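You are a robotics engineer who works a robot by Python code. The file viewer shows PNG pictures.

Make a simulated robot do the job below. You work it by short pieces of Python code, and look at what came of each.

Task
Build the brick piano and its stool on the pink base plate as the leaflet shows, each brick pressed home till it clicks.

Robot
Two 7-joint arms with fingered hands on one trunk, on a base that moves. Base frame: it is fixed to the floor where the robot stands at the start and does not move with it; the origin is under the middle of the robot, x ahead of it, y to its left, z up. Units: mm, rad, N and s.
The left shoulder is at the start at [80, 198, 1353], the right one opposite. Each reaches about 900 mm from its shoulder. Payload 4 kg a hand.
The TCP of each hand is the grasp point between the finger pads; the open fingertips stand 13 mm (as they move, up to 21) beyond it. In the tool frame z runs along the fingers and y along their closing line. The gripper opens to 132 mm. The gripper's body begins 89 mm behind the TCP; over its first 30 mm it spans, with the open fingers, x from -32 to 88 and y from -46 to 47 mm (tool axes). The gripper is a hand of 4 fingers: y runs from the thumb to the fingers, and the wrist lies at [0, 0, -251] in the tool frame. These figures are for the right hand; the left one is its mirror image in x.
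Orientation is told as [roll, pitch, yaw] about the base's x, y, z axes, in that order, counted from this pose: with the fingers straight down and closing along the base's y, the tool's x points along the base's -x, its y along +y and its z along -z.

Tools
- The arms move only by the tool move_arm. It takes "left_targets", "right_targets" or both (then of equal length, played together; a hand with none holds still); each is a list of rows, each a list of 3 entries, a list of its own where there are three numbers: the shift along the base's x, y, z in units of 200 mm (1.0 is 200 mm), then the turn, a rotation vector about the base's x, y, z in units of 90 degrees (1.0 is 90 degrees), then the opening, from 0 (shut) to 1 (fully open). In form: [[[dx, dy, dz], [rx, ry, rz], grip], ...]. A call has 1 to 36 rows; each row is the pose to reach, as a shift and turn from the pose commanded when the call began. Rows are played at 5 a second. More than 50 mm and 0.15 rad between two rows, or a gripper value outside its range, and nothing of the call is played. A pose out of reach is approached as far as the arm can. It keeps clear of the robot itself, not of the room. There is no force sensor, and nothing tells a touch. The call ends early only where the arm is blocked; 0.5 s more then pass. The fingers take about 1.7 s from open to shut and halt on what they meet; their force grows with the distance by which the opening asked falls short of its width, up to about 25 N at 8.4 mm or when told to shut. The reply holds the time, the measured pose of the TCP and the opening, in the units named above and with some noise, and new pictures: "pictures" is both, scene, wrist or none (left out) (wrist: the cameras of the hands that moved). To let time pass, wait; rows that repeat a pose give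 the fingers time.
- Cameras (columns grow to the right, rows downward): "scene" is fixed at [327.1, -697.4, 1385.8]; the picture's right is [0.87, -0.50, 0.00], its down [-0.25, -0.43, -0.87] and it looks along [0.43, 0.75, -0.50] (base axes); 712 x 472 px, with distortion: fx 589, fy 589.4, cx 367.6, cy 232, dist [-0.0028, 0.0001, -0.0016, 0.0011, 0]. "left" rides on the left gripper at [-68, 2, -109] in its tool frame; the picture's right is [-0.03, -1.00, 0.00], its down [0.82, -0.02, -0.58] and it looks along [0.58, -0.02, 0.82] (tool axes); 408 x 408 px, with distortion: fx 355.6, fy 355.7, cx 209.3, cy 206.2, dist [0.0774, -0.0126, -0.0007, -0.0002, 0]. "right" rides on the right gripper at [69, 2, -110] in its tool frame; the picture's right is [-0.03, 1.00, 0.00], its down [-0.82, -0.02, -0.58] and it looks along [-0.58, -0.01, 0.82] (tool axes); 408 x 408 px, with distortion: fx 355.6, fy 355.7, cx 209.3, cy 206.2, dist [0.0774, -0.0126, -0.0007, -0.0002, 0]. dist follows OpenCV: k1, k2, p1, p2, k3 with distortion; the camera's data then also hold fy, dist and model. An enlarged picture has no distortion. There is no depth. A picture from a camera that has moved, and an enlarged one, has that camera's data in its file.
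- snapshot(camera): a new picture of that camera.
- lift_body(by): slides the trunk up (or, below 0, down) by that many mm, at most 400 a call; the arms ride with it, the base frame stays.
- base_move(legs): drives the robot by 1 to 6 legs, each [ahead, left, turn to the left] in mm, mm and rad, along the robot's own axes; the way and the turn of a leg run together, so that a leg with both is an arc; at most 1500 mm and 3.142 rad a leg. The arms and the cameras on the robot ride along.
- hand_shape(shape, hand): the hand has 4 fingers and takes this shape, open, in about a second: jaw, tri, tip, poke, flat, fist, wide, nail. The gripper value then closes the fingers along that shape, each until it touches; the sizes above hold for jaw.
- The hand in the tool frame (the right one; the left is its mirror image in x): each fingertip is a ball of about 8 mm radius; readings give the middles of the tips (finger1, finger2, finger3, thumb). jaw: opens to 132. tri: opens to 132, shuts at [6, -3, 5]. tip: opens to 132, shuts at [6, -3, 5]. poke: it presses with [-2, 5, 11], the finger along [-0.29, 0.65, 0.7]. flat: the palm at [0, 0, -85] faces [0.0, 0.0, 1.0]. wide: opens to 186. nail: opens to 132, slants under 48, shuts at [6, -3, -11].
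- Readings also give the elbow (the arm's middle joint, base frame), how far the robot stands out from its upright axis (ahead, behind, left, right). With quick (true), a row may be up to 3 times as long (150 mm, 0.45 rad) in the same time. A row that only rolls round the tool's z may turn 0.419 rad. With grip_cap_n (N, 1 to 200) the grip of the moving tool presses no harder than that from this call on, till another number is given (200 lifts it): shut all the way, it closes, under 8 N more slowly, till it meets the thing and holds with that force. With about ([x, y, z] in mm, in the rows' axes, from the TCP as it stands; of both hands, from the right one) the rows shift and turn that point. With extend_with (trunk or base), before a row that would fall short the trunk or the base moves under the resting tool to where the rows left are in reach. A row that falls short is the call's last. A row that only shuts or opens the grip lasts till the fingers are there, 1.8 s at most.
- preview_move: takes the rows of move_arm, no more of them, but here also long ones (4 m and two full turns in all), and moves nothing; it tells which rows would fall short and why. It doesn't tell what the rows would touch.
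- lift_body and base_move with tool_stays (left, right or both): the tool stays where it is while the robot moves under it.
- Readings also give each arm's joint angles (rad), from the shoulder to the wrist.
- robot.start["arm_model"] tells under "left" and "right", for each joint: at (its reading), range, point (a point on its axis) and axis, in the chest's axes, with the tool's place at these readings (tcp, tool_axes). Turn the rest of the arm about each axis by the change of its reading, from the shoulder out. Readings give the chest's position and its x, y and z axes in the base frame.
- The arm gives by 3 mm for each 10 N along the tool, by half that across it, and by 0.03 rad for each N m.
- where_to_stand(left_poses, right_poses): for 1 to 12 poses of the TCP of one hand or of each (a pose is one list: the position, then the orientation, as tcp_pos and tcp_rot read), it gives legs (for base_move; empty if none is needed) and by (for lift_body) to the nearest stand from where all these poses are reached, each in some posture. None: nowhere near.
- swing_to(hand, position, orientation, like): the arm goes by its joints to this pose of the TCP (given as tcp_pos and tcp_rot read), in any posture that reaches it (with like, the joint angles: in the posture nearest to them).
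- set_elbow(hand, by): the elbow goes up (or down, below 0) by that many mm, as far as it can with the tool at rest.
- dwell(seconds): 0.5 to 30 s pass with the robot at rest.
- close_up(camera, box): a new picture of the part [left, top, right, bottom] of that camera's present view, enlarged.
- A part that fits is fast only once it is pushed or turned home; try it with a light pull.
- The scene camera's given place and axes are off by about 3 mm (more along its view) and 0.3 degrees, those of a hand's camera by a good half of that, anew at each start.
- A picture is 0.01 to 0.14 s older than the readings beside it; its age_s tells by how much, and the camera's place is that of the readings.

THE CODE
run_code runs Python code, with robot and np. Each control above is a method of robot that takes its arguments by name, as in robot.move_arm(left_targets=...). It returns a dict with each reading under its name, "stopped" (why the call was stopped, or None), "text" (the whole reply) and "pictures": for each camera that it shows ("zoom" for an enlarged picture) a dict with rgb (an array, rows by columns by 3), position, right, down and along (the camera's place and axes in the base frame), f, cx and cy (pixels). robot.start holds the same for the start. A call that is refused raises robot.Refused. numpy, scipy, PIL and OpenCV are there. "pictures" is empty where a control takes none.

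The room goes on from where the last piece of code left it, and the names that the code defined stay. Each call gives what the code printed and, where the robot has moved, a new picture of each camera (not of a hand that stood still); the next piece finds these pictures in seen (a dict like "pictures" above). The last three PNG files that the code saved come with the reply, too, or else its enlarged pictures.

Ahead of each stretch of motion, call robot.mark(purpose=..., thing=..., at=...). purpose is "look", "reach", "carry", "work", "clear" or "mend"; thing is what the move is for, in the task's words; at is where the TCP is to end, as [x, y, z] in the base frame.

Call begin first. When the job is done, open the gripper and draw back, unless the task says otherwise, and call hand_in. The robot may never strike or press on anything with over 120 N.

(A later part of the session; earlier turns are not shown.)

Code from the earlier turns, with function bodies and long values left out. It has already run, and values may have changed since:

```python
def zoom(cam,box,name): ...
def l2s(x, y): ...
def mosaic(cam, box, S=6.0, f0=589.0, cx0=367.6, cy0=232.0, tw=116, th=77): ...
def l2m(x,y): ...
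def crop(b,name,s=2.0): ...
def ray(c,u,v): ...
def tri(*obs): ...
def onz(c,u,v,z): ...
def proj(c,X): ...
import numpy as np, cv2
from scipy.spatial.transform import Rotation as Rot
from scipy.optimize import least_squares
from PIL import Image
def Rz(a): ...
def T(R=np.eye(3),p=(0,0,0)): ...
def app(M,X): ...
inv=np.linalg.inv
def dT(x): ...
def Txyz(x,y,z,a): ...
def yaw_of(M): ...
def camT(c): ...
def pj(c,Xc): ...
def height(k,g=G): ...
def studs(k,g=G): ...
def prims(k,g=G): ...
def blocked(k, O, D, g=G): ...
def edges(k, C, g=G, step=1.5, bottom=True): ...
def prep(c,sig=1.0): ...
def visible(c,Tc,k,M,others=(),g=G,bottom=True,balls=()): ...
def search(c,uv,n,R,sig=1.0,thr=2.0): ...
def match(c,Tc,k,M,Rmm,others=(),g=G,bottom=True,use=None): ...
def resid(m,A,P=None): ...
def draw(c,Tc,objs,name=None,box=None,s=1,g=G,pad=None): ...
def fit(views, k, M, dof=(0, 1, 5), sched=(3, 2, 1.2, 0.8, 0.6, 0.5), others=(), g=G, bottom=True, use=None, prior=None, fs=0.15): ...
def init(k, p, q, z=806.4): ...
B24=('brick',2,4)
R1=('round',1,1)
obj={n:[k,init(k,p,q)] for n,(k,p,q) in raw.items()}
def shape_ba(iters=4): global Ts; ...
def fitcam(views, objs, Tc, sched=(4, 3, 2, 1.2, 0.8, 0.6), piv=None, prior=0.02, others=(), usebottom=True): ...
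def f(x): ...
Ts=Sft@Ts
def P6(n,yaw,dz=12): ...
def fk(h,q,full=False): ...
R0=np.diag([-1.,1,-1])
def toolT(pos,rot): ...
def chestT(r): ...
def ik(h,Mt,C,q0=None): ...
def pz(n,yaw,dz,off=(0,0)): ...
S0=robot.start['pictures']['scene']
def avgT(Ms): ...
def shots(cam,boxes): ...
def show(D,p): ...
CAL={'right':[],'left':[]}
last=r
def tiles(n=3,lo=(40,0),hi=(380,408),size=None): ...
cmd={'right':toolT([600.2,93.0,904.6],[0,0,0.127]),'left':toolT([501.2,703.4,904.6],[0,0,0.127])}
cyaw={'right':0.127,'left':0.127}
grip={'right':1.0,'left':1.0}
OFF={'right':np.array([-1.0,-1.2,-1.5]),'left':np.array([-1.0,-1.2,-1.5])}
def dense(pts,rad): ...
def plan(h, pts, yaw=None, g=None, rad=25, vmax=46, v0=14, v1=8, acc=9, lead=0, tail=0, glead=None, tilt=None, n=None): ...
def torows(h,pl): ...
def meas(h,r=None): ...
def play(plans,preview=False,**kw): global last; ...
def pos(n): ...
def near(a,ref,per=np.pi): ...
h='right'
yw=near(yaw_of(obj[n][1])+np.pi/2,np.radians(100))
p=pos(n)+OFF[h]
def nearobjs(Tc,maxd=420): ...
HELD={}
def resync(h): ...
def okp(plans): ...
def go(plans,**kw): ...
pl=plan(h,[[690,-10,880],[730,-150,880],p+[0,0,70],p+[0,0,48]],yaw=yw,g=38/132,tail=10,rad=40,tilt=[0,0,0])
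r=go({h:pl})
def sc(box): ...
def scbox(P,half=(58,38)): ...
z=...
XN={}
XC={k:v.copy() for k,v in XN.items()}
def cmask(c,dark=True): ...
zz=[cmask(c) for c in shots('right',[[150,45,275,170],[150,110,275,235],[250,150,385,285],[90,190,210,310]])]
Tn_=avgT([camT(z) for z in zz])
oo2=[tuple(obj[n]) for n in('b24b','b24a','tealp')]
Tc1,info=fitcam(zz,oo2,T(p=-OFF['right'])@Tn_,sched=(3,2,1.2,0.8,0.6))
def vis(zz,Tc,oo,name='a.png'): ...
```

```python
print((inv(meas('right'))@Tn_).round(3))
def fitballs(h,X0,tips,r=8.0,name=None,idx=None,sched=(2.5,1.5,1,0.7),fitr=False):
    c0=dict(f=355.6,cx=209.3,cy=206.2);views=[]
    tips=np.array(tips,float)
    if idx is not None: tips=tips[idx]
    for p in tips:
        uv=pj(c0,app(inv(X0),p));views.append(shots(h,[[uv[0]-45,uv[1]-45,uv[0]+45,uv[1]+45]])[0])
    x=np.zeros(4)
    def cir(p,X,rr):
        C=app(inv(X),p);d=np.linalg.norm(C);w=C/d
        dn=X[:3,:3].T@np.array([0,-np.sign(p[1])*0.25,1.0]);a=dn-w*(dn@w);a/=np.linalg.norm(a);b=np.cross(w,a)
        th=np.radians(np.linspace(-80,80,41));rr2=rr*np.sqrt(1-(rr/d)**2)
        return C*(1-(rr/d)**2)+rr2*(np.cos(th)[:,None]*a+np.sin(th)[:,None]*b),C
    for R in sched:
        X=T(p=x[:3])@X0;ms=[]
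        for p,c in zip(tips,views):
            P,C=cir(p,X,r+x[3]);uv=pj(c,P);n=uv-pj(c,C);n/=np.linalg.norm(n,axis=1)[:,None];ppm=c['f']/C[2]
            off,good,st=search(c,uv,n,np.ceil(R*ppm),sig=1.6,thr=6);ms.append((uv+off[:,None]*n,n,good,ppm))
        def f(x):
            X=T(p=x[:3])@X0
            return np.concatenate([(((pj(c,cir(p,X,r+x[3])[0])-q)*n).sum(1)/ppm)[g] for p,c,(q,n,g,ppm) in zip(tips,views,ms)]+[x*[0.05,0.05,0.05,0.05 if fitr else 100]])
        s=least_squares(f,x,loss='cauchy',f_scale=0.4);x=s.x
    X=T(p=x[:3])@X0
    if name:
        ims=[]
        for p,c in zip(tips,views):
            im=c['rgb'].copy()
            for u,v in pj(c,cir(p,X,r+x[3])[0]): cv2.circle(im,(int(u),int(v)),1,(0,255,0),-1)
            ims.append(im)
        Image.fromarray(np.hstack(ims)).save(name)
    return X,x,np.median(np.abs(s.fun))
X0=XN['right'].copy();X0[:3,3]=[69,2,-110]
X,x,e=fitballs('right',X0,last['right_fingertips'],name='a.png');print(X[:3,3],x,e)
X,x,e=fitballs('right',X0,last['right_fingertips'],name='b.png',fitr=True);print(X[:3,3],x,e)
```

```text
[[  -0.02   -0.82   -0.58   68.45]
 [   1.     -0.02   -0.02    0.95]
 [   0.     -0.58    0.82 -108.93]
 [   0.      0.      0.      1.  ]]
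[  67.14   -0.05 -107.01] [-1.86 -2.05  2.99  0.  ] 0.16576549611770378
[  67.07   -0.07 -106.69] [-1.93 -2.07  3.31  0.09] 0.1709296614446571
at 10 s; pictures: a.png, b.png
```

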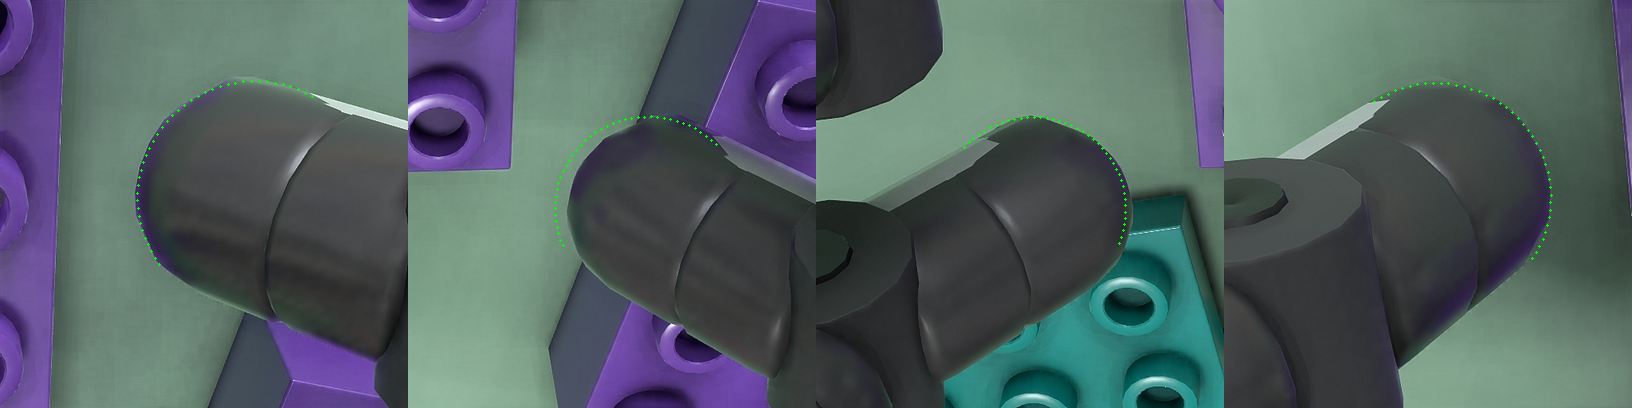

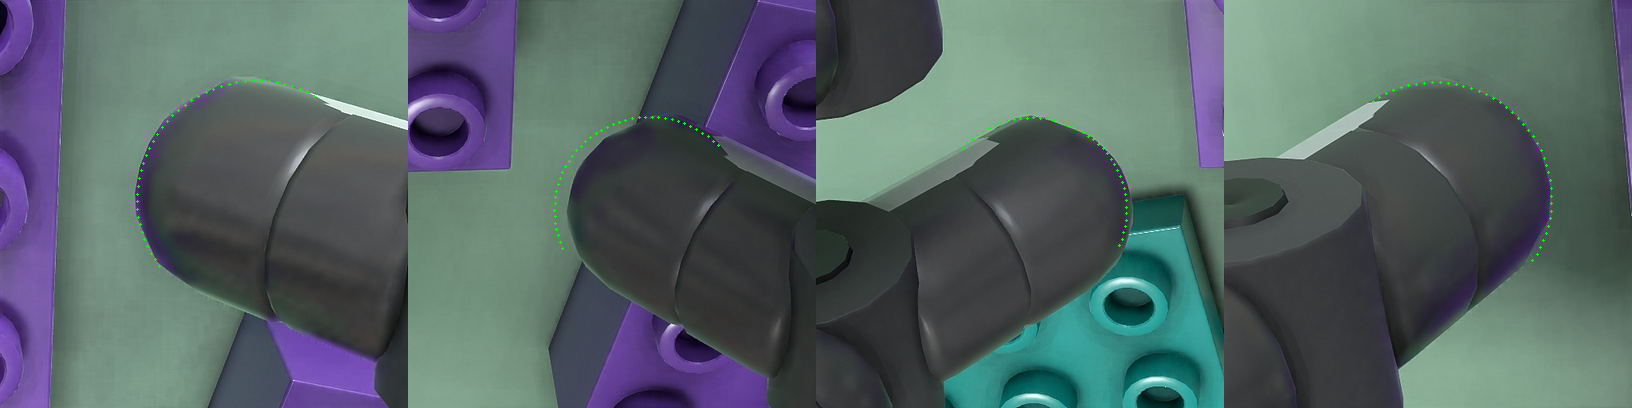

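```python
def handeye(h,verbose=True):
    piv=T(p=pos('base'))
    def f(x):
        D=piv@dT(np.r_[x[:3],x[3:6]/100])@inv(piv);dX=dT(np.r_[x[6:9],x[9:12]/100]);r=[]
        for Tn,Tc in CAL[h]:
            E=inv(Tn@dX)@D@Tc;r+=list(E[:3,3]/0.8)+list(Rot.from_matrix(E[:3,:3]).as_rotvec()/0.0025)
        return np.r_[r,x[:3]/3,x[3:6]/0.25,x[6:9]/1.7,x[9:]/0.3]
    s=least_squares(f,np.zeros(12));x=s.x
    if verbose: print('D',x[:3],np.degrees(x[3:6]/100),'dX(tool)',XN[h][:3,:3]@x[6:9],np.degrees(XN[h][:3,:3]@x[9:]/100),'rms',np.sqrt(np.mean(s.fun**2)))
    return x
x=handeye('right')
def axesR(rt,dn,al):
    u,s,vt=np.linalg.svd(np.array([rt,dn,al],float).T);return u@vt
Rs=[XN['right'][:3,:3],(inv(meas('right'))@Tn_)[:3,:3]]
XN['right'][:3,:3]=Rot.from_matrix(Rs).mean().as_matrix()
X0=XN['right']@dT(np.r_[x[6:9],x[9:]/100])
X,xx,e=fitballs('right',X0,[[18,26.7,5],[-18,26.7,5],[-18,-26.7,5],[18,-26.7,5]]);print(X[:3,3],e)
XC['right']=X
def fmask(c,h,tips=None,ex=0.0):
    tips=np.array(last[h+'_fingertips'] if tips is None else tips,float);m=np.zeros(c['rgb'].shape[:2],np.uint8);Xi=inv(XC[h])
    for p in tips:
        sg=np.sign(p[1]+(3 if SHAPE[h]!='jaw' else 0));bx=np.sign(p[0])*18 if SHAPE[h]=='jaw' else p[0]
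        ch=[(p,8.8),(p+[0,sg*0.5,-12],9.2),(p+[0,sg*1.5,-24],12.0),(np.array([p[0],p[1]+sg*6,-52]),12.5),(np.array([bx,sg*(0.3*abs(p[1])+25),-85]),13)]
        for (a,ra),(b,rb) in zip(ch[:-1],ch[1:]):
            for t in np.linspace(0,1,8):
                C=app(Xi,a+(b-a)*t)
                if C[2]<15: continue
                uv=pj(c,C);cv2.circle(m,(int(uv[0]),int(uv[1])),int((ra+(rb-ra)*t+ex)*c['f']/C[2]*(1+0.25*(C[0]**2+C[1]**2)/C[2]**2)),1,-1)
    c['mask']=m==0;return c
SHAPE={'right':'jaw','left':'jaw'}
for c in zz: fmask(c,'right')
Tc1,info=fitcam(zz,oo2,Tc1,sched=(1.2,0.8,0.6));print(info)
full=fmask(shots('right',[[0,0,408,408]])[0],'right')
vis([full]+zz[2:],Tc1,oo2)
Tw=Tc1@inv(XC['right']);print('brick in tool',(inv(Tw)@obj['b24b'][1]).round(3));print('cmd-Tw',cmd['right'][:3,3]-Tw[:3,3],np.degrees(Rot.from_matrix(cmd['right'][:3,:3]@Tw[:3,:3].T).as_rotvec()))
```

```text
D [-0.4  -2.59 -1.06] [ 0.04 -0.09  0.05] dX(tool) [-0.58 -0.56 -0.33] [0.16 0.04 0.07] rms 0.4614888905371537
[  66.84    0.4  -106.35] 0.1356234712613892
{'n': 889, 'inl': 0.87, 'rms': 0.103}
brick in tool [[-0.01 -1.    0.   -0.35]
 [-1.    0.01  0.01  0.02]
 [-0.01 -0.   -1.   49.81]
 [ 0.    0.    0.    1.  ]]
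cmd-Tw [-1.57 -1.31 -3.3 ] [ 0.48 -0.45  0.29]
at 10 s; pictures: a.png
```

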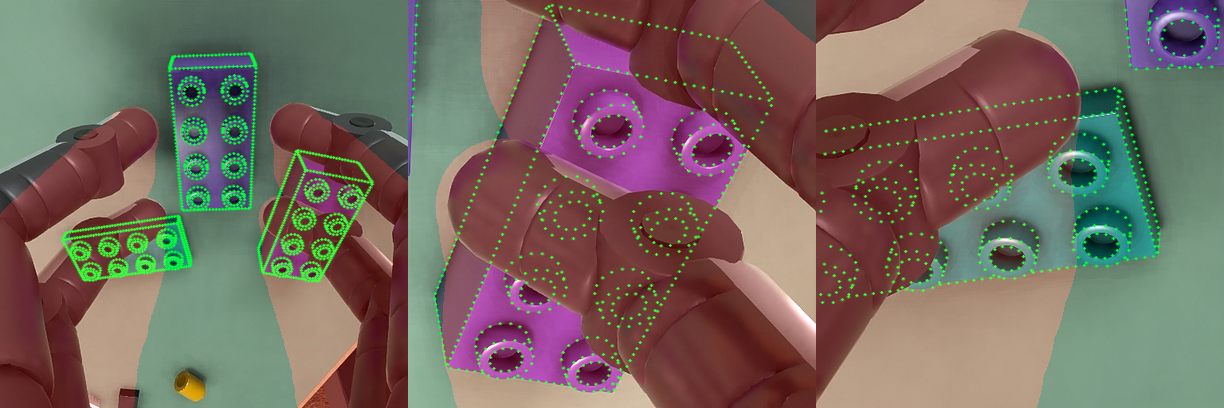

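```python
def fmask(c,h,tips=None,ex=0.0):
    tips=np.array(last[h+'_fingertips'] if tips is None else tips,float);m=np.zeros(c['rgb'].shape[:2],np.uint8);Xi=inv(XC[h])
    for i,p in enumerate(tips):
        sg=1 if i<2 else -1;bx=[18,-18,-18,18][i]*(1 if h=='right' else -1);ay=p[1]*sg;a=np.radians((74-ay)*0.6)
        k1=p+[(bx-p[0])*0.2,sg*19*np.sin(a),-19*np.cos(a)];k2=np.array([(p[0]+bx)/2,sg*(50.7+(ay-27)*0.35),-39.5+(p[2]-5)*0.5])
        ch=[(p,8.6),((p+k1)/2,9.0),(k1,12.5),((k1+k2)/2,10.5),(k2,12.5),(np.array([bx,sg*34,-85]),11)]
        for (a,ra),(b,rb) in zip(ch[:-1],ch[1:]):
            for t in np.linspace(0,1,8):
                C=app(Xi,a+(b-a)*t)
                if C[2]<20: continue
                uv=pj(c,C);cv2.circle(m,(int(uv[0]),int(uv[1])),int((ra+(rb-ra)*t+ex)*c['f']/C[2]*(1+0.2*(C[0]**2+C[1]**2)/C[2]**2)),1,-1)
    c['mask']=m==0;return c
ROFF={'right':np.zeros(3),'left':np.zeros(3)};TW={}
def setbias(h,Tw):
    TW[h]=Tw;OFF[h]=cmd[h][:3,3]-Tw[:3,3];ROFF[h]=Rot.from_matrix(cmd[h][:3,:3]@Tw[:3,:3].T).as_rotvec()
setbias('right',Tw)
def hold(h,g,n=1,pl=None):
    M,y,_=(pl[-1] if pl else (cmd[h],cyaw[h],0));return [(M,y,g)]*n
def lin(h,pts,gs=None,yaw=None,tilt=None,pl=None):
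    # explicit rows; the turn is done in the first row
    M0,y0,g0=(pl[-1] if pl else (cmd[h],cyaw[h],grip[h]))
    y=y0 if yaw is None else yaw
    R=M0[:3,:3] if (yaw is None and tilt is None) else Rot.from_rotvec(ROFF[h] if tilt is None else tilt).as_matrix()@Rz(y)@R0
    gs=[g0]*len(pts) if gs is None else gs
    return [(T(R,p),y,g) for p,g in zip(pts,gs)]
p=pos('b24b')+OFF[h]
pl=lin(h,[p+[0,0,40],p+[0,0,30],p+[0,0,23],p+[0,0,20]],[38/132,38/132,34.5/132,34.5/132],yaw=yw)
pl+=hold(h,0,1,pl)
r=go({h:pl});print(r['right_fingertips'])
robot.mark(purpose='carry',thing='purple 2x4 brick',at=[float(v) for v in app(obj['base'][1],[32,-32,26.4])])
def trunk(by,**kw):
    global last
    r=robot.lift_body(by=by,**kw);last=r
    for hh in cmd:
        if kw.get('tool_stays') not in(hh,'both'): cmd[hh]=T(p=(0,0,by))@cmd[hh]
    print('trunk',r['stopped'],r['chest position'],[(hh,meas(hh)[:3,3]-cmd[hh][:3,3]) for hh in cmd])
    return r
r=trunk(75);print(r['right_width'],r['right_fingertips'])
```

```text
right t 11.4 rows 5 tcp [ 697.9 -283.9  832.7] err [1.63 0.64 4.6 ] rot err [0.01 0.12 0.04] w 18.1
["right joints allow a turn about the tool's z of: [5.236, -1.222]"]
[[17.6, 21.4, 6.0], [-17.9, 19.9, 7.3], [-17.9, -20.4, 6.5], [18.3, -18.8, 6.1]]
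trunk None [220.5, 170.4, 1323.8] [('right', array([ 0.53, -0.86, -0.1 ])), ('left', array([ 0.4, -1.8,  1.7]))]
18.2 [[18.2, 18.8, 5.1], [-18.4, 17.6, 4.8], [-17.8, -17.2, 4.8], [18.0, -16.5, 4.9]]
at 13 s; pictures: scene, right, left
```

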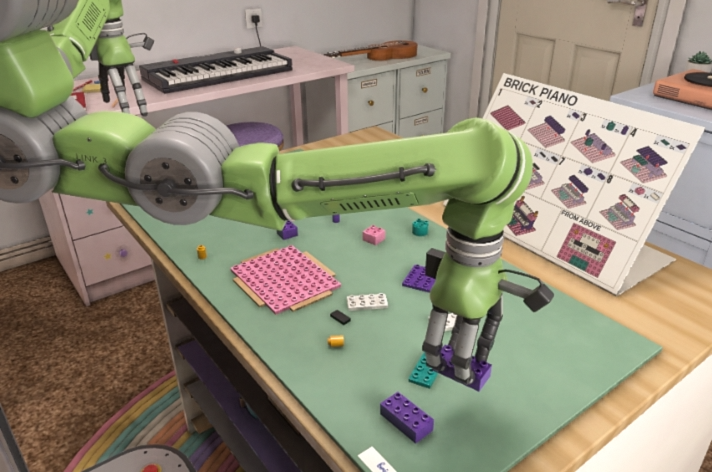

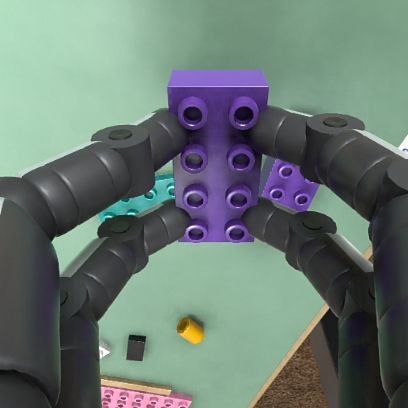

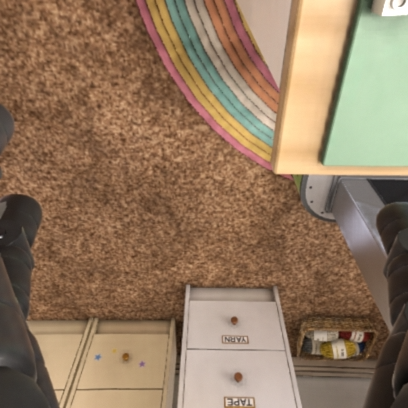

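```python
def boxes_for(h,k,Mt,n=2,pad=8):
    a,b=k[1]*8,k[2]*8;H=height(k)+4.5
    P=np.array([[sx*a,sy*b,z] for sx in(-1,1) for sy in(-1,1) for z in(0,H)]);uv=pj(dict(f=355.6,cx=209.3,cy=206.2),app(inv(XC[h])@Mt,P))
    lo=np.clip(uv.min(0)-pad,0,408);hi=np.clip(uv.max(0)+pad,0,408);w,hh=hi-lo
    if max(w,hh)<1.35*min(w,hh) or n==1: s=max(w,hh,68);c=(lo+hi)/2;cs=[c]
    else:
        s=max(min(w,hh),max(w,hh)/2+5,68);c=(lo+hi)/2;d=np.array([w-s,0])/2 if w>hh else np.array([0,hh-s])/2;cs=[c-d,c+d]
    s=min(s,408)
    return [[x,y,x+s,y+s] for x,y in (np.clip(c-s/2,0,408-s) for c in cs)]
Mh=inv(toolT(pos('b24b')+[0,0,26],[0,0,yw]))@obj['b24b'][1]
zz=[fmask(c,h) for c in shots(h,boxes_for(h,B24,Mh,pad=16))]
best=[]
for dz in(-6,-3,0,3,6):
    M,info=fit([(c,XC[h]) for c in zz],B24,T(p=(0,0,dz))@Mh,dof=range(6),sched=(3,2,1.2,0.8,0.6));best.append((info['inl'],dz,M));print(dz,M[:3,3],info)
Mh=max(best,key=lambda t:t[0])[2];print(Mh.round(3))
vis(zz,XC[h],[(B24,Mh)])
z=sc(scbox(app(meas(h),[0,0,0]),(45,30)));Image.fromarray(z['rgb']).save('b.png')
```

```text
-6 [ 3.63 -0.46 14.82] {'n': 462, 'inl': 0.39, 'rms': 0.177}
-3 [ 1.    0.75 24.68] {'n': 497, 'inl': 0.93, 'rms': 0.092}
0 [ 1.    0.75 24.68] {'n': 497, 'inl': 0.93, 'rms': 0.092}
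3 [ 1.    0.75 24.68] {'n': 497, 'inl': 0.93, 'rms': 0.092}
6 [-0.94 -1.17 33.42] {'n': 541, 'inl': 0.48, 'rms': 0.196}
[[ 0.03 -1.    0.    1.  ]
 [-1.   -0.03  0.01  0.75]
 [-0.01 -0.   -1.   24.68]
 [ 0.    0.    0.    1.  ]]
at 13 s; pictures: a.png, b.png
```

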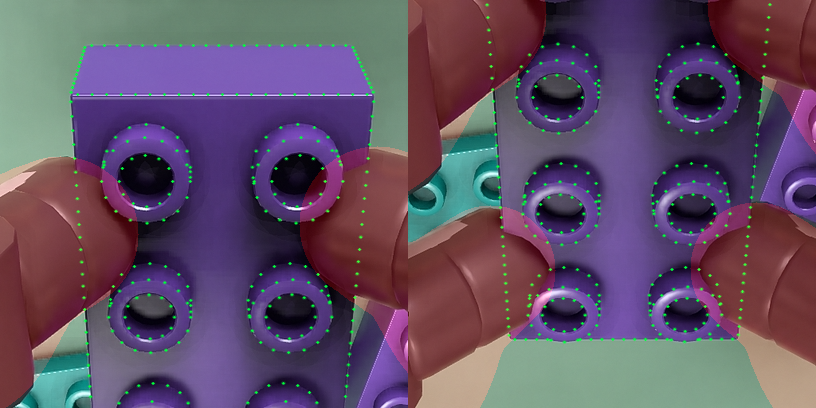

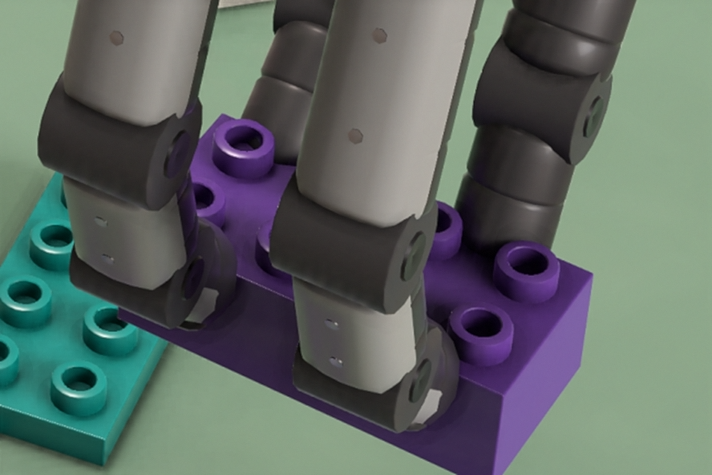

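```python
Tw=T(p=-OFF[h])@cmd[h]
z=sc(scbox(app(Tw,[0,0,-10]),(58,38)))
Mw=Tw@Mh
Mw2,info=fit([(z,Ts)],B24,Mw,dof=range(6),sched=(2,1.2,0.8,0.6),prior=[0.3,0.3,0.3,1,1,1]);print(Mw[:3,3],Mw2[:3,3],info)
Tw2=Mw2@inv(Mh)
im=draw(z,Ts,[(B24,Mw2)],s=2).copy()
for p in last['right_fingertips']:
    C=app(inv(Ts)@Tw2,p);uv=pj(z,C)*2;cv2.circle(im,(int(uv[0]),int(uv[1])),int(16*z['f']/C[2]),(255,255,0),1,cv2.LINE_AA)
Image.fromarray(im).save('a.png')
zz=shots(h,[[140,80,210,150],[230,90,300,160],[140,185,210,255],[225,185,295,255]])
ims=[]
for c in zz:
    im=c['rgb'].copy()
    for p in last['right_fingertips']:
        C=app(inv(XC[h]),p);uv=pj(c,C);cv2.circle(im,(int(uv[0]),int(uv[1])),int(8*c['f']/C[2]),(255,255,0),1,cv2.LINE_AA)
    ims.append(im)
Image.fromarray(np.vstack([np.hstack(ims[:2]),np.hstack(ims[2:])])).save('b.png')
```

```text
[ 697.81 -284.26  881.71] [ 697.91 -283.68  880.95] {'n': 520, 'inl': 0.58, 'rms': 0.068}
at 13 s; pictures: a.png, b.png
```

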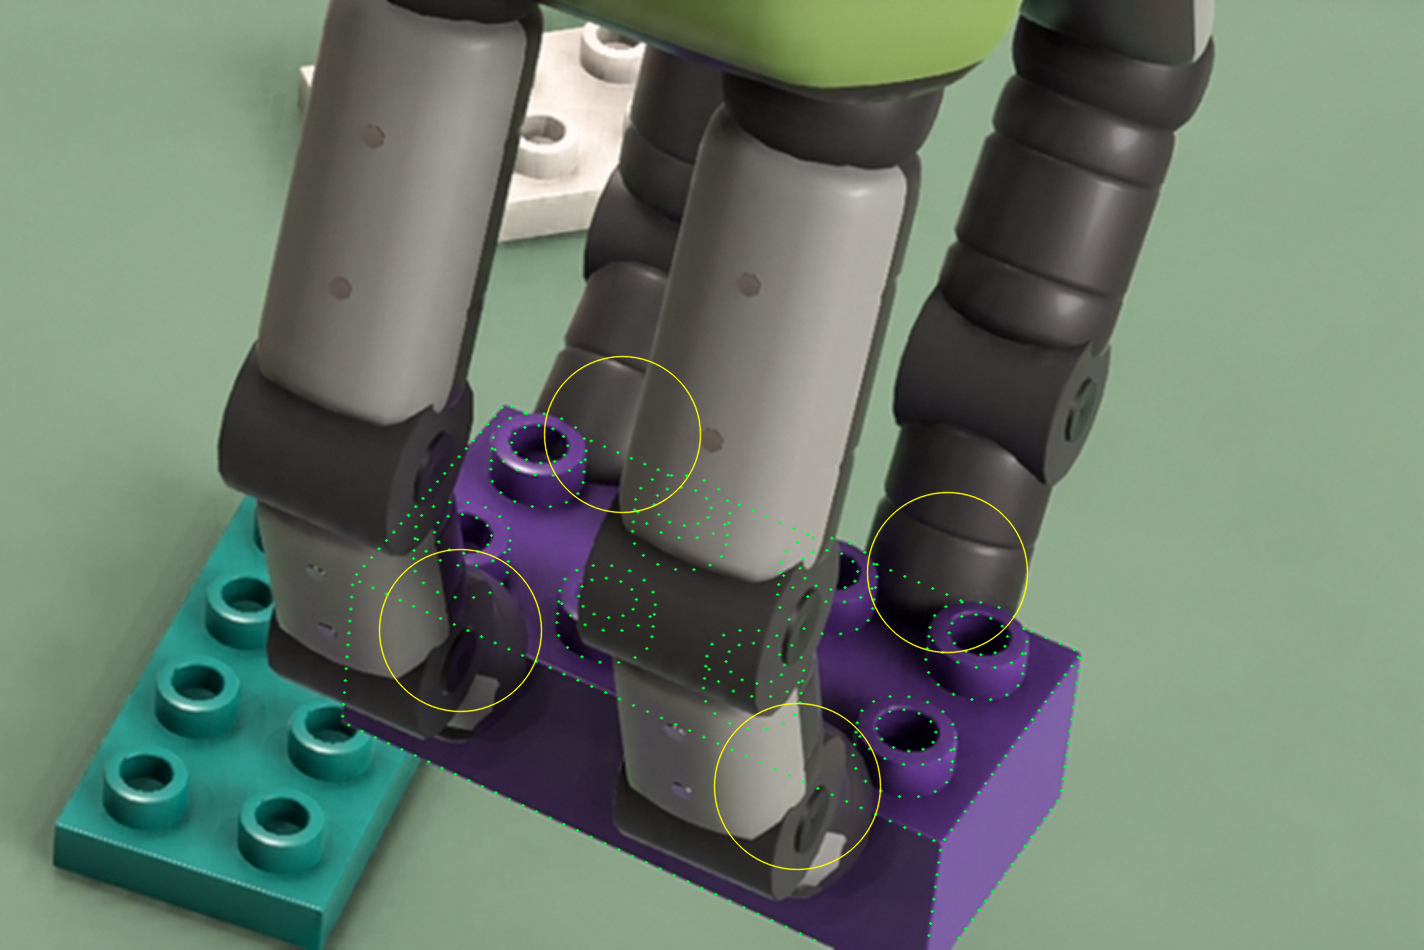

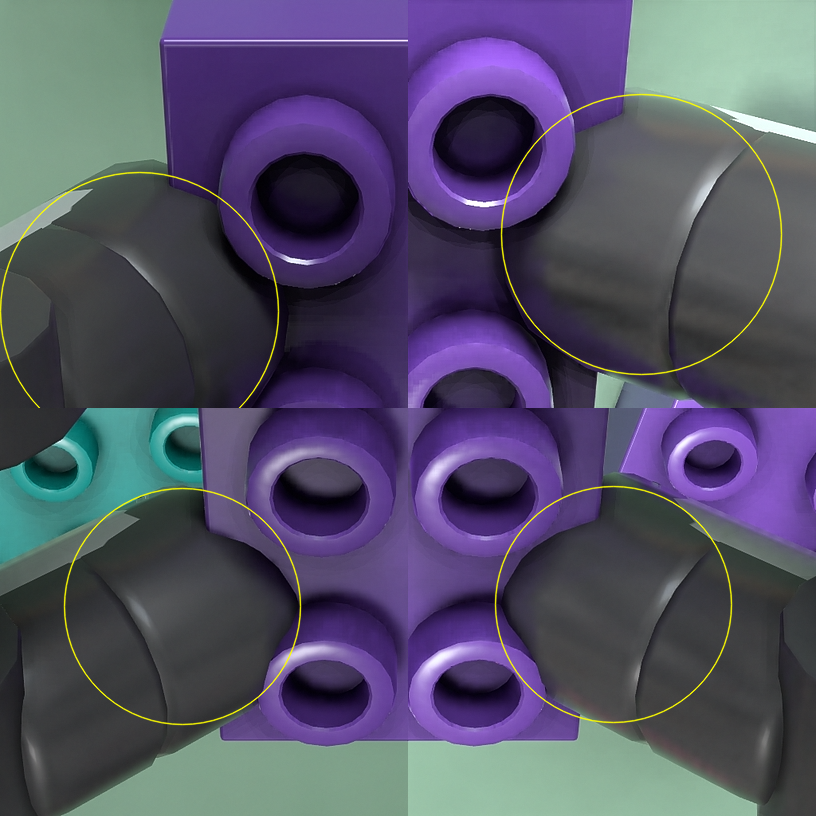

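```python
HELD[h]='b24b';INH={h:Mh}
z=sc(scbox(pos('b24a')));M,info=fit([(z,Ts)],*obj['b24a'],sched=(3,2,1,0.6));print('b24a moved',M[:3,3]-pos('b24a'),np.degrees(yaw_of(M)-yaw_of(obj['b24a'][1])),info);obj['b24a'][1]=M
HB=6.3
def target(row,col,lev,yaw=0): return obj['base'][1]@Txyz((3.5-row)*16,(4.5-col)*16,HB+lev,yaw)
def toolfor(h,Mt,dz=0):
    # tool pose in the robot's frame that puts the held brick at Mt (+dz); returns position, yaw, tilt
    Tw=T(p=(0,0,dz))@Mt@inv(INH[h]);R=Rot.from_rotvec(ROFF[h]).as_matrix()@Tw[:3,:3]
    A=R@R0.T;y=near(np.arctan2(A[1,0]-A[0,1],A[0,0]+A[1,1]),cyaw[h],2*np.pi)
    return Tw[:3,3]+OFF[h],y,Rot.from_matrix(A@Rz(y).T).as_rotvec()
TG=target(1.5,2.5,0)
p,y,tl=toolfor(h,TG,14);print(p,np.degrees(y),np.degrees(tl))
pl=plan(h,[[700,-100,910],p+[0,-15,52],p],yaw=y,tilt=tl,vmax=36,rad=25,tail=10)
r=go({h:pl});print(r['right_width'],r['right_fingertips'],r['right_joint angles'])
```

```text
b24a moved [-0.79 -0.54  0.  ] -0.9141266249211345 {'n': 553, 'inl': 0.88, 'rms': 0.079}
[655.55 148.37 853.07] 99.23339260725797 [ 0.35 -0.06 -0.  ]
right t 17.3 rows 16 tcp [656.2 147.4 852.1] err [ 0.65 -0.97 -0.97] rot err [ 0.27  0.21 -0.34] w 18.3
["right joints allow a turn about the tool's z of: [3.84, -2.618]"]
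18.3 [[18.1, 18.1, 4.9], [-18.1, 17.0, 4.6], [-17.8, -17.2, 4.8], [18.0, -16.5, 4.9]] [-0.321, -0.464, 1.178, 1.086, 2.342, 2.251, -0.515]
at 17 s; pictures: scene, right, 136_zoom.png
```

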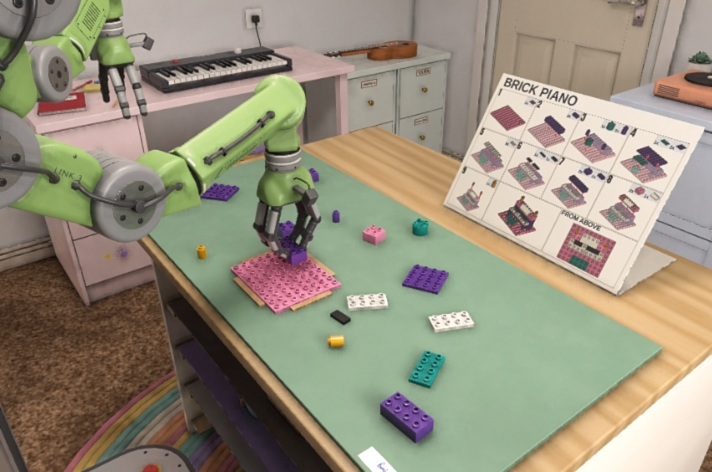

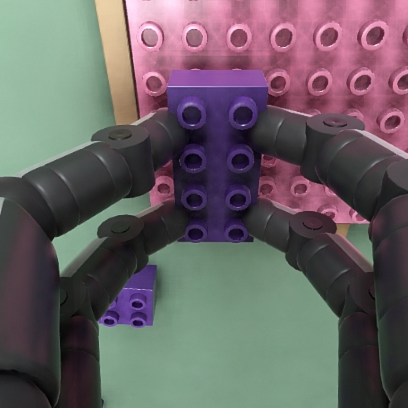

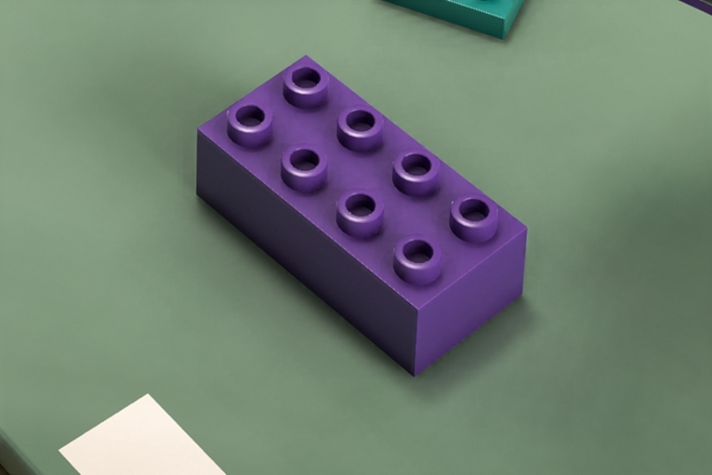

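```python
def relerr(M,Mt):
    E=inv(Mt)@M;return np.r_[E[:3,3],np.degrees(Rot.from_matrix(E[:3,:3]).as_rotvec())]
def blank(): Image.fromarray(np.zeros((4,4,3),np.uint8)).save('z.png')
def fitheld(h,starts=((0,0,0),),sched=(2,1.2,0.8,0.6),zz=None,bottom=True):
    k=obj[HELD[h]][0];M0=INH[h]
    zz=zz or [fmask(c,h) for c in shots(h,boxes_for(h,k,M0,pad=14))]
    best=None
    for s in starts:
        M,info=fit([(c,XC[h]) for c in zz],k,T(p=s)@M0,dof=range(6) if k!=R1 else range(5),sched=sched,bottom=bottom,prior=[0.02,0.02,0.02,0.05,0.05,0.02])
        if best is None or info['inl']>best[1]['inl']: best=(M,info)
    print('held',HELD[h],'pos',best[0][:3,3],'change',relerr(best[0],M0),best[1]);INH[h]=best[0]
    return zz
def survey(h,names=None,boxes=None,sched=(2.5,1.5,1,0.7,0.5),guess=None):
    Tw0=T(Rot.from_rotvec(-ROFF[h]).as_matrix()@cmd[h][:3,:3],cmd[h][:3,3]-OFF[h]) if guess is None else guess
    Tc0=Tw0@XC[h]
    names=names or nearobjs(Tc0,260);oo=[tuple(obj[n]) for n in names]
    oth=[(obj[HELD[h]][0],Tw0@INH[h])] if h in HELD else []
    if boxes is None:
        c0=fmask(dict(f=355.6,cx=209.3,cy=206.2,rgb=np.zeros((408,408,3),np.uint8)),h);uv=[]
        for i,(k,M) in enumerate(oo):
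            P,Tn,K,ok=visible(c0,Tc0,k,M,[o for j,o in enumerate(oo) if j!=i and o[0][0]!='base']+oth);uv.append(pj(c0,app(inv(Tc0)@M,P[ok])))
        uv=np.concatenate(uv);boxes=[];S=140
        cand=[(x,y) for x in np.linspace(0,408-S,9) for y in np.linspace(0,408-S,9)]
        while len(boxes)<6 and len(uv)>15:
            ins=[(uv[:,0]>x+3)&(uv[:,0]<x+S-3)&(uv[:,1]>y+3)&(uv[:,1]<y+S-3) for x,y in cand];j=int(np.argmax([i.sum() for i in ins]))
            if ins[j].sum()<12: break
            boxes.append([cand[j][0],cand[j][1],cand[j][0]+S,cand[j][1]+S]);uv=uv[~ins[j]]
    zz=[fmask(c,h) for c in shots(h,boxes)]
    Tc,info=fitcam(zz,oo,Tc0,sched=sched,others=oth,piv=Tw0[:3,3])
    Tw=Tc@inv(XC[h]);print('survey',names,info,'tool vs guess',Tw[:3,3]-Tw0[:3,3],np.degrees(Rot.from_matrix(Tw[:3,:3]@Tw0[:3,:3].T).as_rotvec()))
    SV[h]=(zz,Tc,oo,info);return Tw
SV={}
def scenecheck(k,M,others=None,name=None,sched=(1.2,0.8,0.6),dof=(0,1,2),half=(58,38)):
    z=sc(scbox(app(M,[0,0,10]),half))
    oth=[tuple(o) for n,o in obj.items() if n not in HELD.values() and n!='base' and o[1] is not M and np.linalg.norm(o[1][:3,3]-M[:3,3])<120] if others is None else others
    M2,info=fit([(z,Ts)],k,M,dof=dof,sched=sched,others=oth,prior=[0.3]*len(dof))
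    d=M2[:3,3]-M[:3,3];w=M[:3,3]-Ts[:3,3];w/=np.linalg.norm(w);rt=np.cross(w,[0,0,1]);rt/=np.linalg.norm(rt);up=np.cross(rt,w)
    print('scene: right %.2f up %.2f'%(d@rt,d@up),info)
    if name: draw(z,Ts,[(k,M)],name,pad=70,s=2)
    return M2
zh=fitheld(h);Tw=survey(h);setbias(h,Tw)
print('err',relerr(Tw@INH[h],TG))
scenecheck(B24,Tw@INH[h],name='b.png')
vis(SV[h][0][:3],SV[h][1],SV[h][2])
```

```text
held b24b pos [ 1.09  0.64 24.57] change [ 0.12 -0.09  0.11 -0.03  0.33 -0.04] {'n': 482, 'inl': 0.88, 'rms': 0.09}
survey ['b22a', 'base'] {'n': 907, 'inl': 0.85, 'rms': 0.092} tool vs guess [-0.13 -0.33 -0.08] [ 0.47 -0.15  0.01]
err [ 0.04 -0.2  14.02  0.41  0.12 -0.03]
scene: right 0.06 up -0.01 {'n': 533, 'inl': 0.65, 'rms': 0.107}
at 17 s; pictures: b.png, a.png
```

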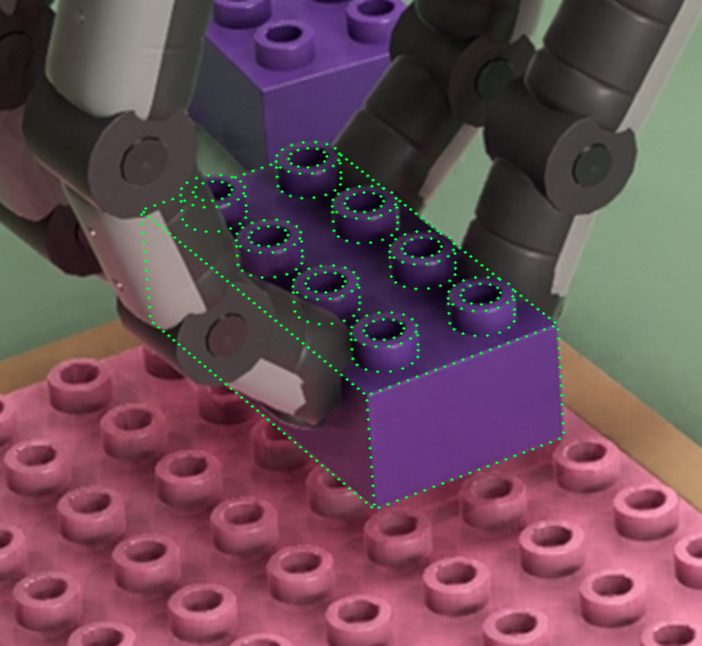

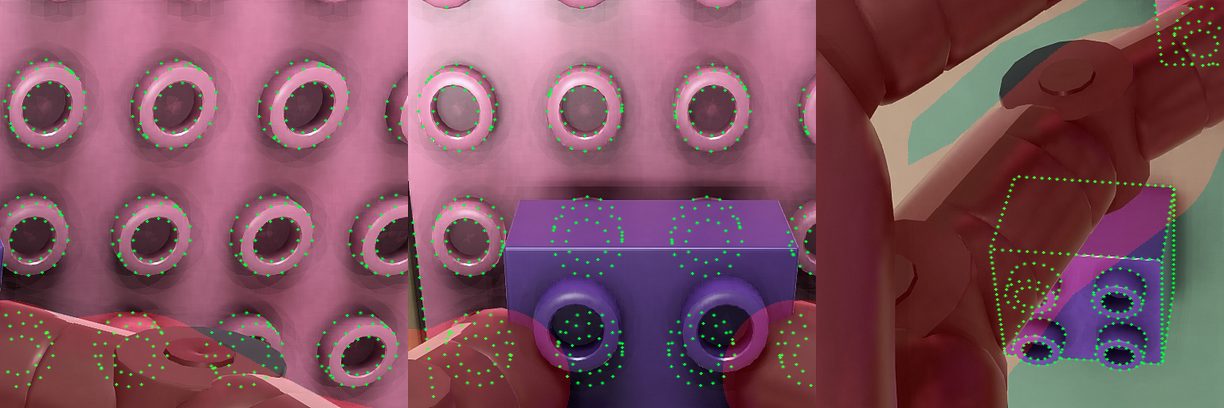

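```python
robot.mark(purpose='work',thing='purple 2x4 brick',at=[float(v) for v in toolfor(h,TG,0)[0]])
def down(h,TG,dzs,gs=None,**kw):
    p,y,tl=toolfor(h,TG,0)
    return go({h:lin(h,[p+[0,0,d] for d in dzs],gs,yaw=y,tilt=tl)},**kw)
def status(h,TG,name=None):
    zh=fitheld(h,starts=((0,0,0),(0,0,-2.5),(0,0,-5)))
    Tn=T(p=-OFF[h])@meas(h)
    g=T(Rot.from_rotvec(-ROFF[h]).as_matrix()@cmd[h][:3,:3],np.r_[(cmd[h][:3,3]-OFF[h])[:2],Tn[2,3]])
    Tw=survey(h,guess=g);TW[h]=Tw
    d=Tw[:3,3]-(cmd[h][:3,3]-OFF[h]);e=relerr(Tw@INH[h],TG)
    print('>> err',e,' give',d,'force ~%.0f N'%(d[2]/0.3))
    scenecheck(obj[HELD[h]][0],Tw@INH[h],name=name)
    return e
r=down(h,TG,[8,5,3,1,-1,-2]);print(r['right_fingertips'])
e=status(h,TG,'b.png')
```

```text
right t 18.9 rows 6 tcp [657.6 147.6 839.6] err [ 2.19 -1.13  2.56] rot err [-0.09  0.03 -0.31] w 18.6
["right joints allow a turn about the tool's z of: [3.665, -2.618]"]
[[18.3, 19.2, 4.9], [-18.0, 17.6, 4.6], [-17.8, -17.2, 4.8], [18.0, -16.5, 4.9]]
held b24b pos [ 0.74  1.02 22.67] change [-0.39  0.35  1.89 -0.04  0.15  0.1 ] {'n': 487, 'inl': 0.9, 'rms': 0.083}
survey ['lega', 'b22a', 'base'] {'n': 1067, 'inl': 0.84, 'rms': 0.1} tool vs guess [ 0.48 -0.07  0.58] [-0.52 -0.07 -0.19]
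>> err [ 0.08  0.02  3.04 -0.56  0.15 -0.09]  give [ 0.48 -0.07  3.14] force ~10 N
scene: right 0.31 up -0.14 {'n': 533, 'inl': 0.61, 'rms': 0.132}
at 19 s; pictures: scene, right, b.png
```

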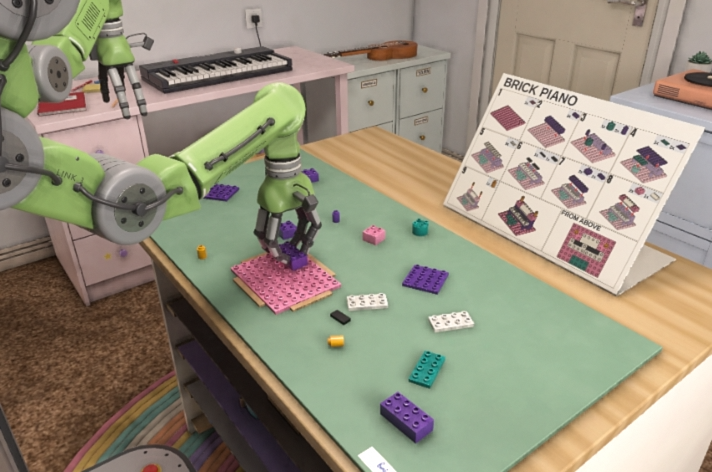

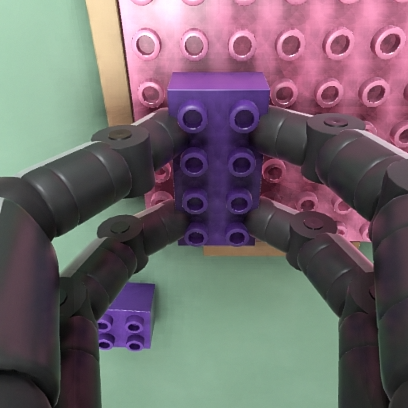

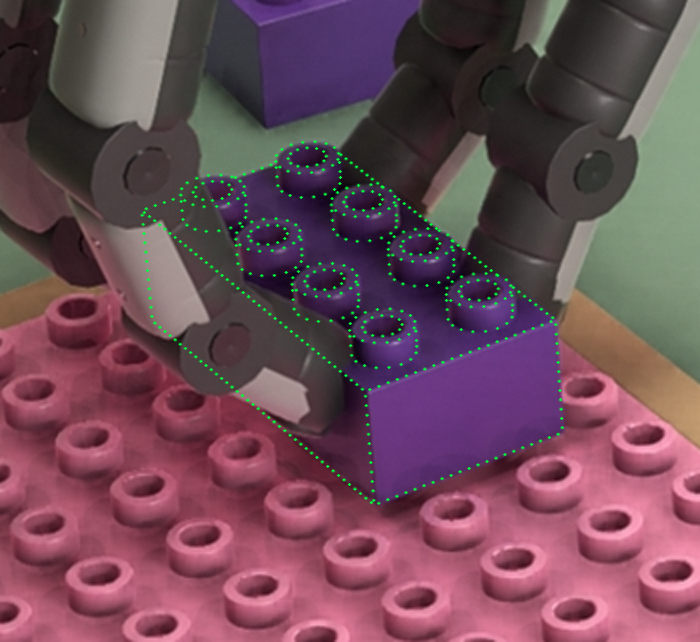

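```python
def push(h,ds,gs=None,**kw):
    p=cmd[h][:3,3].copy();return go({h:lin(h,[p+[0,0,-d] for d in ds],gs)},**kw)
r=push(h,[2,4,6]);print(r['right_fingertips'])
e=status(h,TG,'b.png')
```

```text
right t 19.9 rows 3 tcp [656.  149.5 834.7] err [0.59 0.77 3.66] rot err [-0.09  0.03 -0.2 ] w 18.7
["right joints allow a turn about the tool's z of: [3.665, -2.618]"]
[[18.3, 19.2, 4.9], [-17.5, 18.0, 4.9], [-17.8, -17.2, 4.8], [18.9, -15.7, 5.2]]
held b24b pos [ 1.97  0.98 18.22] change [ 0.06 -1.23  4.45  0.   -0.08 -0.15] {'n': 479, 'inl': 0.88, 'rms': 0.081}
survey ['lega', 'candb', 'b22a', 'base'] {'n': 932, 'inl': 0.84, 'rms': 0.099} tool vs guess [0.26 1.12 0.92] [-0.48 -0.17 -0.15]
>> err [ 0.12  0.04  2.94 -0.53 -0.04 -0.2 ]  give [0.26 1.12 4.58] force ~15 N
scene: right 0.41 up -0.14 {'n': 533, 'inl': 0.62, 'rms': 0.138}
at 20 s; pictures: scene, right, b.png
```

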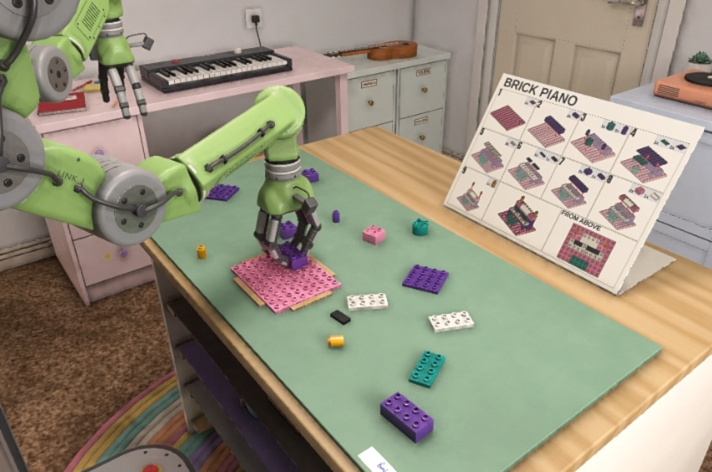

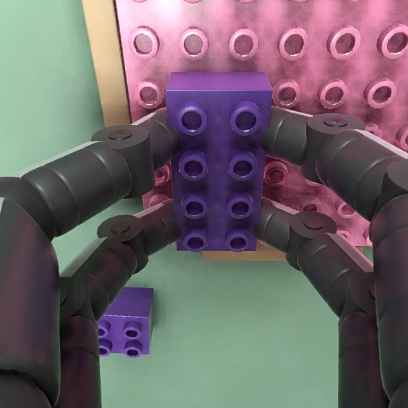

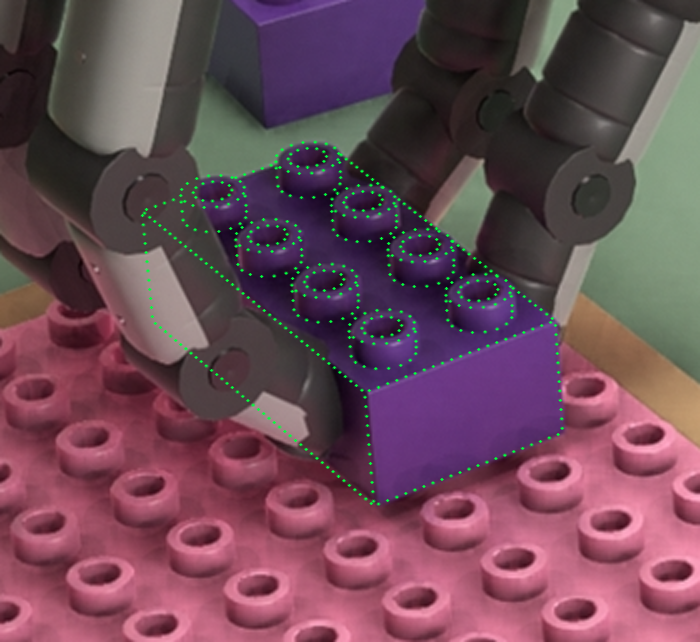

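```python
def wpose(h,P,yaw=None):
    return np.array(P)+OFF[h]
c0=TG[:3,3].copy();ywb=near(yaw_of(obj['base'][1])+np.pi/2,cyaw[h])
p=cmd[h][:3,3].copy()
pl=lin(h,[p+[0,0,4.5],p+[0,0,4.5],p+[0,0,14]],[20/132,38/132,38/132])
q=c0+OFF[h]
pl+=lin(h,[q+[0,0,43],q+[0,0,45],q+[0,0,45],q+[0,0,43]],[38/132,22/132,6/132,0],yaw=ywb,tilt=ROFF[h],pl=pl)
obj['b24b'][1]=T(p=(0,0,3))@TG;del HELD[h]
pl+=lin(h,[q+[0,0,38],q+[0,0,34],q+[0,0,31]],pl=pl)
r=go({h:pl});print(r['right_fingertips'])
def seat(h,n,TG,name=None,starts=(0,1.5,3),survey_=True):
    # where the brick n stands against its target, by the hand camera and by the scene camera
    k=obj[n][0];Tn=T(p=-OFF[h])@meas(h)
    g=T(Rot.from_rotvec(-ROFF[h]).as_matrix()@cmd[h][:3,:3],np.r_[(cmd[h][:3,3]-OFF[h])[:2],Tn[2,3]])
    names=[m for m in nearobjs(g@XC[h],260) if m!=n]
    HELD[h]=n;INH[h]=inv(g)@obj[n][1]
    Tw=survey(h,names=names,guess=g);TW[h]=Tw;del HELD[h]
    Tc=Tw@XC[h];zz=[fmask(c,h) for c in shots(h,boxes_for(h,k,inv(Tw)@TG,pad=14))]
    oth=[tuple(obj[m]) for m in names if m!='base'];best=None
    for s in starts:
        M,info=fit([(c,Tc) for c in zz],k,T(p=(0,0,s))@TG,dof=range(6) if k!=R1 else range(5),sched=(1.5,1,0.7,0.5),others=oth,bottom=False,prior=[0.05,0.05,0.02,0.1,0.1,0.1][:6 if k!=R1 else 5])
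        if best is None or info['inl']>best[1]['inl']: best=(M,info)
    M=best[0];obj[n][1]=M
    d=Tw[:3,3]-(cmd[h][:3,3]-OFF[h]);e=relerr(M,TG)
    print('>> seat',n,e,best[1],' give',d,'force ~%.0f N'%(d[2]/0.3),' TCP over brick bottom %.1f'%(Tw[2,3]-M[2,3]))
    scenecheck(k,M,name=name);return e
e=seat(h,'b24b',TG,'b.png')
```

```text
right t 24.1 rows 10 tcp [655.4 147.1 851.6] err [ 0.48 -0.43  6.13] rot err [0.23 0.22 0.02] w 0.0
["right joints allow a turn about the tool's z of: [3.84, -2.618]"]
[[18.2, -1.9, -0.2], [-17.8, -0.5, -1.0], [-17.5, -5.7, 4.2], [18.3, -6.1, 3.9]]
survey ['b22a', 'base'] {'n': 1196, 'inl': 0.43, 'rms': 0.216} tool vs guess [-1.52  0.2   0.12] [-0.23 -0.83 -0.33]
>> seat b24b [-1.41 -0.83  1.84 -0.32  5.14 -1.06] {'n': 184, 'inl': 0.52, 'rms': 0.155}  give [-1.52  0.2   6.24] force ~21 N  TCP over brick bottom 35.4
scene: right -0.00 up 0.06 {'n': 529, 'inl': 0.25, 'rms': 0.248}
at 24 s; pictures: scene, right, b.png
```

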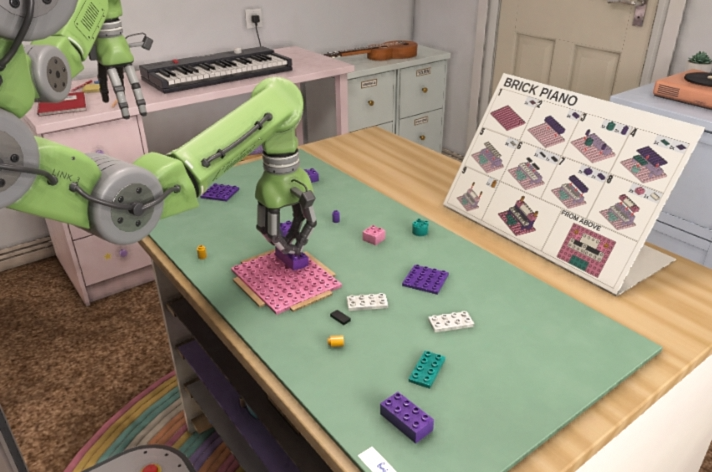

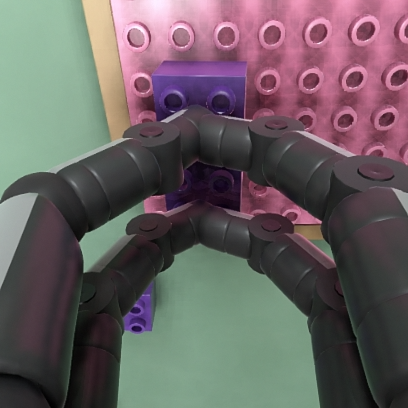

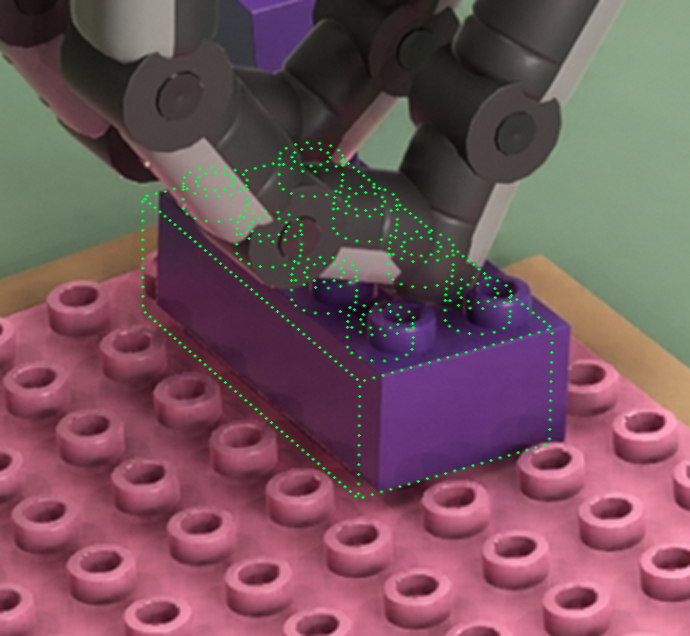

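```python
def multi(views,k,M0,grid,dof=range(6),others=(),sched=(2,1.2,0.8,0.6),bottom=True,prior=None):
    res=[]
    for d in grid:
        M,info=fit(views,k,M0@dT(np.r_[d[:3],0,0,np.radians(d[3]) if len(d)>3 else 0]),dof=dof,sched=sched,others=others,bottom=bottom,prior=prior);res.append((info['inl'],M,info))
    res.sort(key=lambda t:-t[0]);return res[0][1],res[0][2]
Tw=survey(h,names=['base'],boxes=[[100,0,220,120],[200,0,320,120],[290,0,408,118],[290,50,408,168]],guess=T(p=-OFF[h])@meas(h),sched=(3,2,1,0.7,0.5))
Tc=Tw@XC[h]
zs_=sc(scbox(app(TG,[0,0,10])));zz=[fmask(c,h) for c in shots(h,[[140,50,260,170]])]
M,info=multi([(zs_,Ts),(zz[0],Tc)],B24,TG,[(a,b,c) for a in(2,4.5) for b in(-2,0,2) for c in(4.5,)])
print(relerr(M,TG),info,'tool',relerr(Tw,TG)[:3])
draw(zs_,Ts,[(B24,M)],'b.png',pad=70,s=2);vis(zz+SV[h][0][:2],Tc,[(B24,M),tuple(obj['base'])])
```

```text
survey ['base'] {'n': 958, 'inl': 0.44, 'rms': 0.193} tool vs guess [-3.21  0.3   3.09] [-0.89 -3.29 -0.61]
[ 1.88 -1.    2.62 -0.15  3.3  -0.07] {'n': 701, 'inl': 0.36, 'rms': 0.265} tool [-2.73  0.22 40.22]
at 24 s; pictures: b.png, a.png
```

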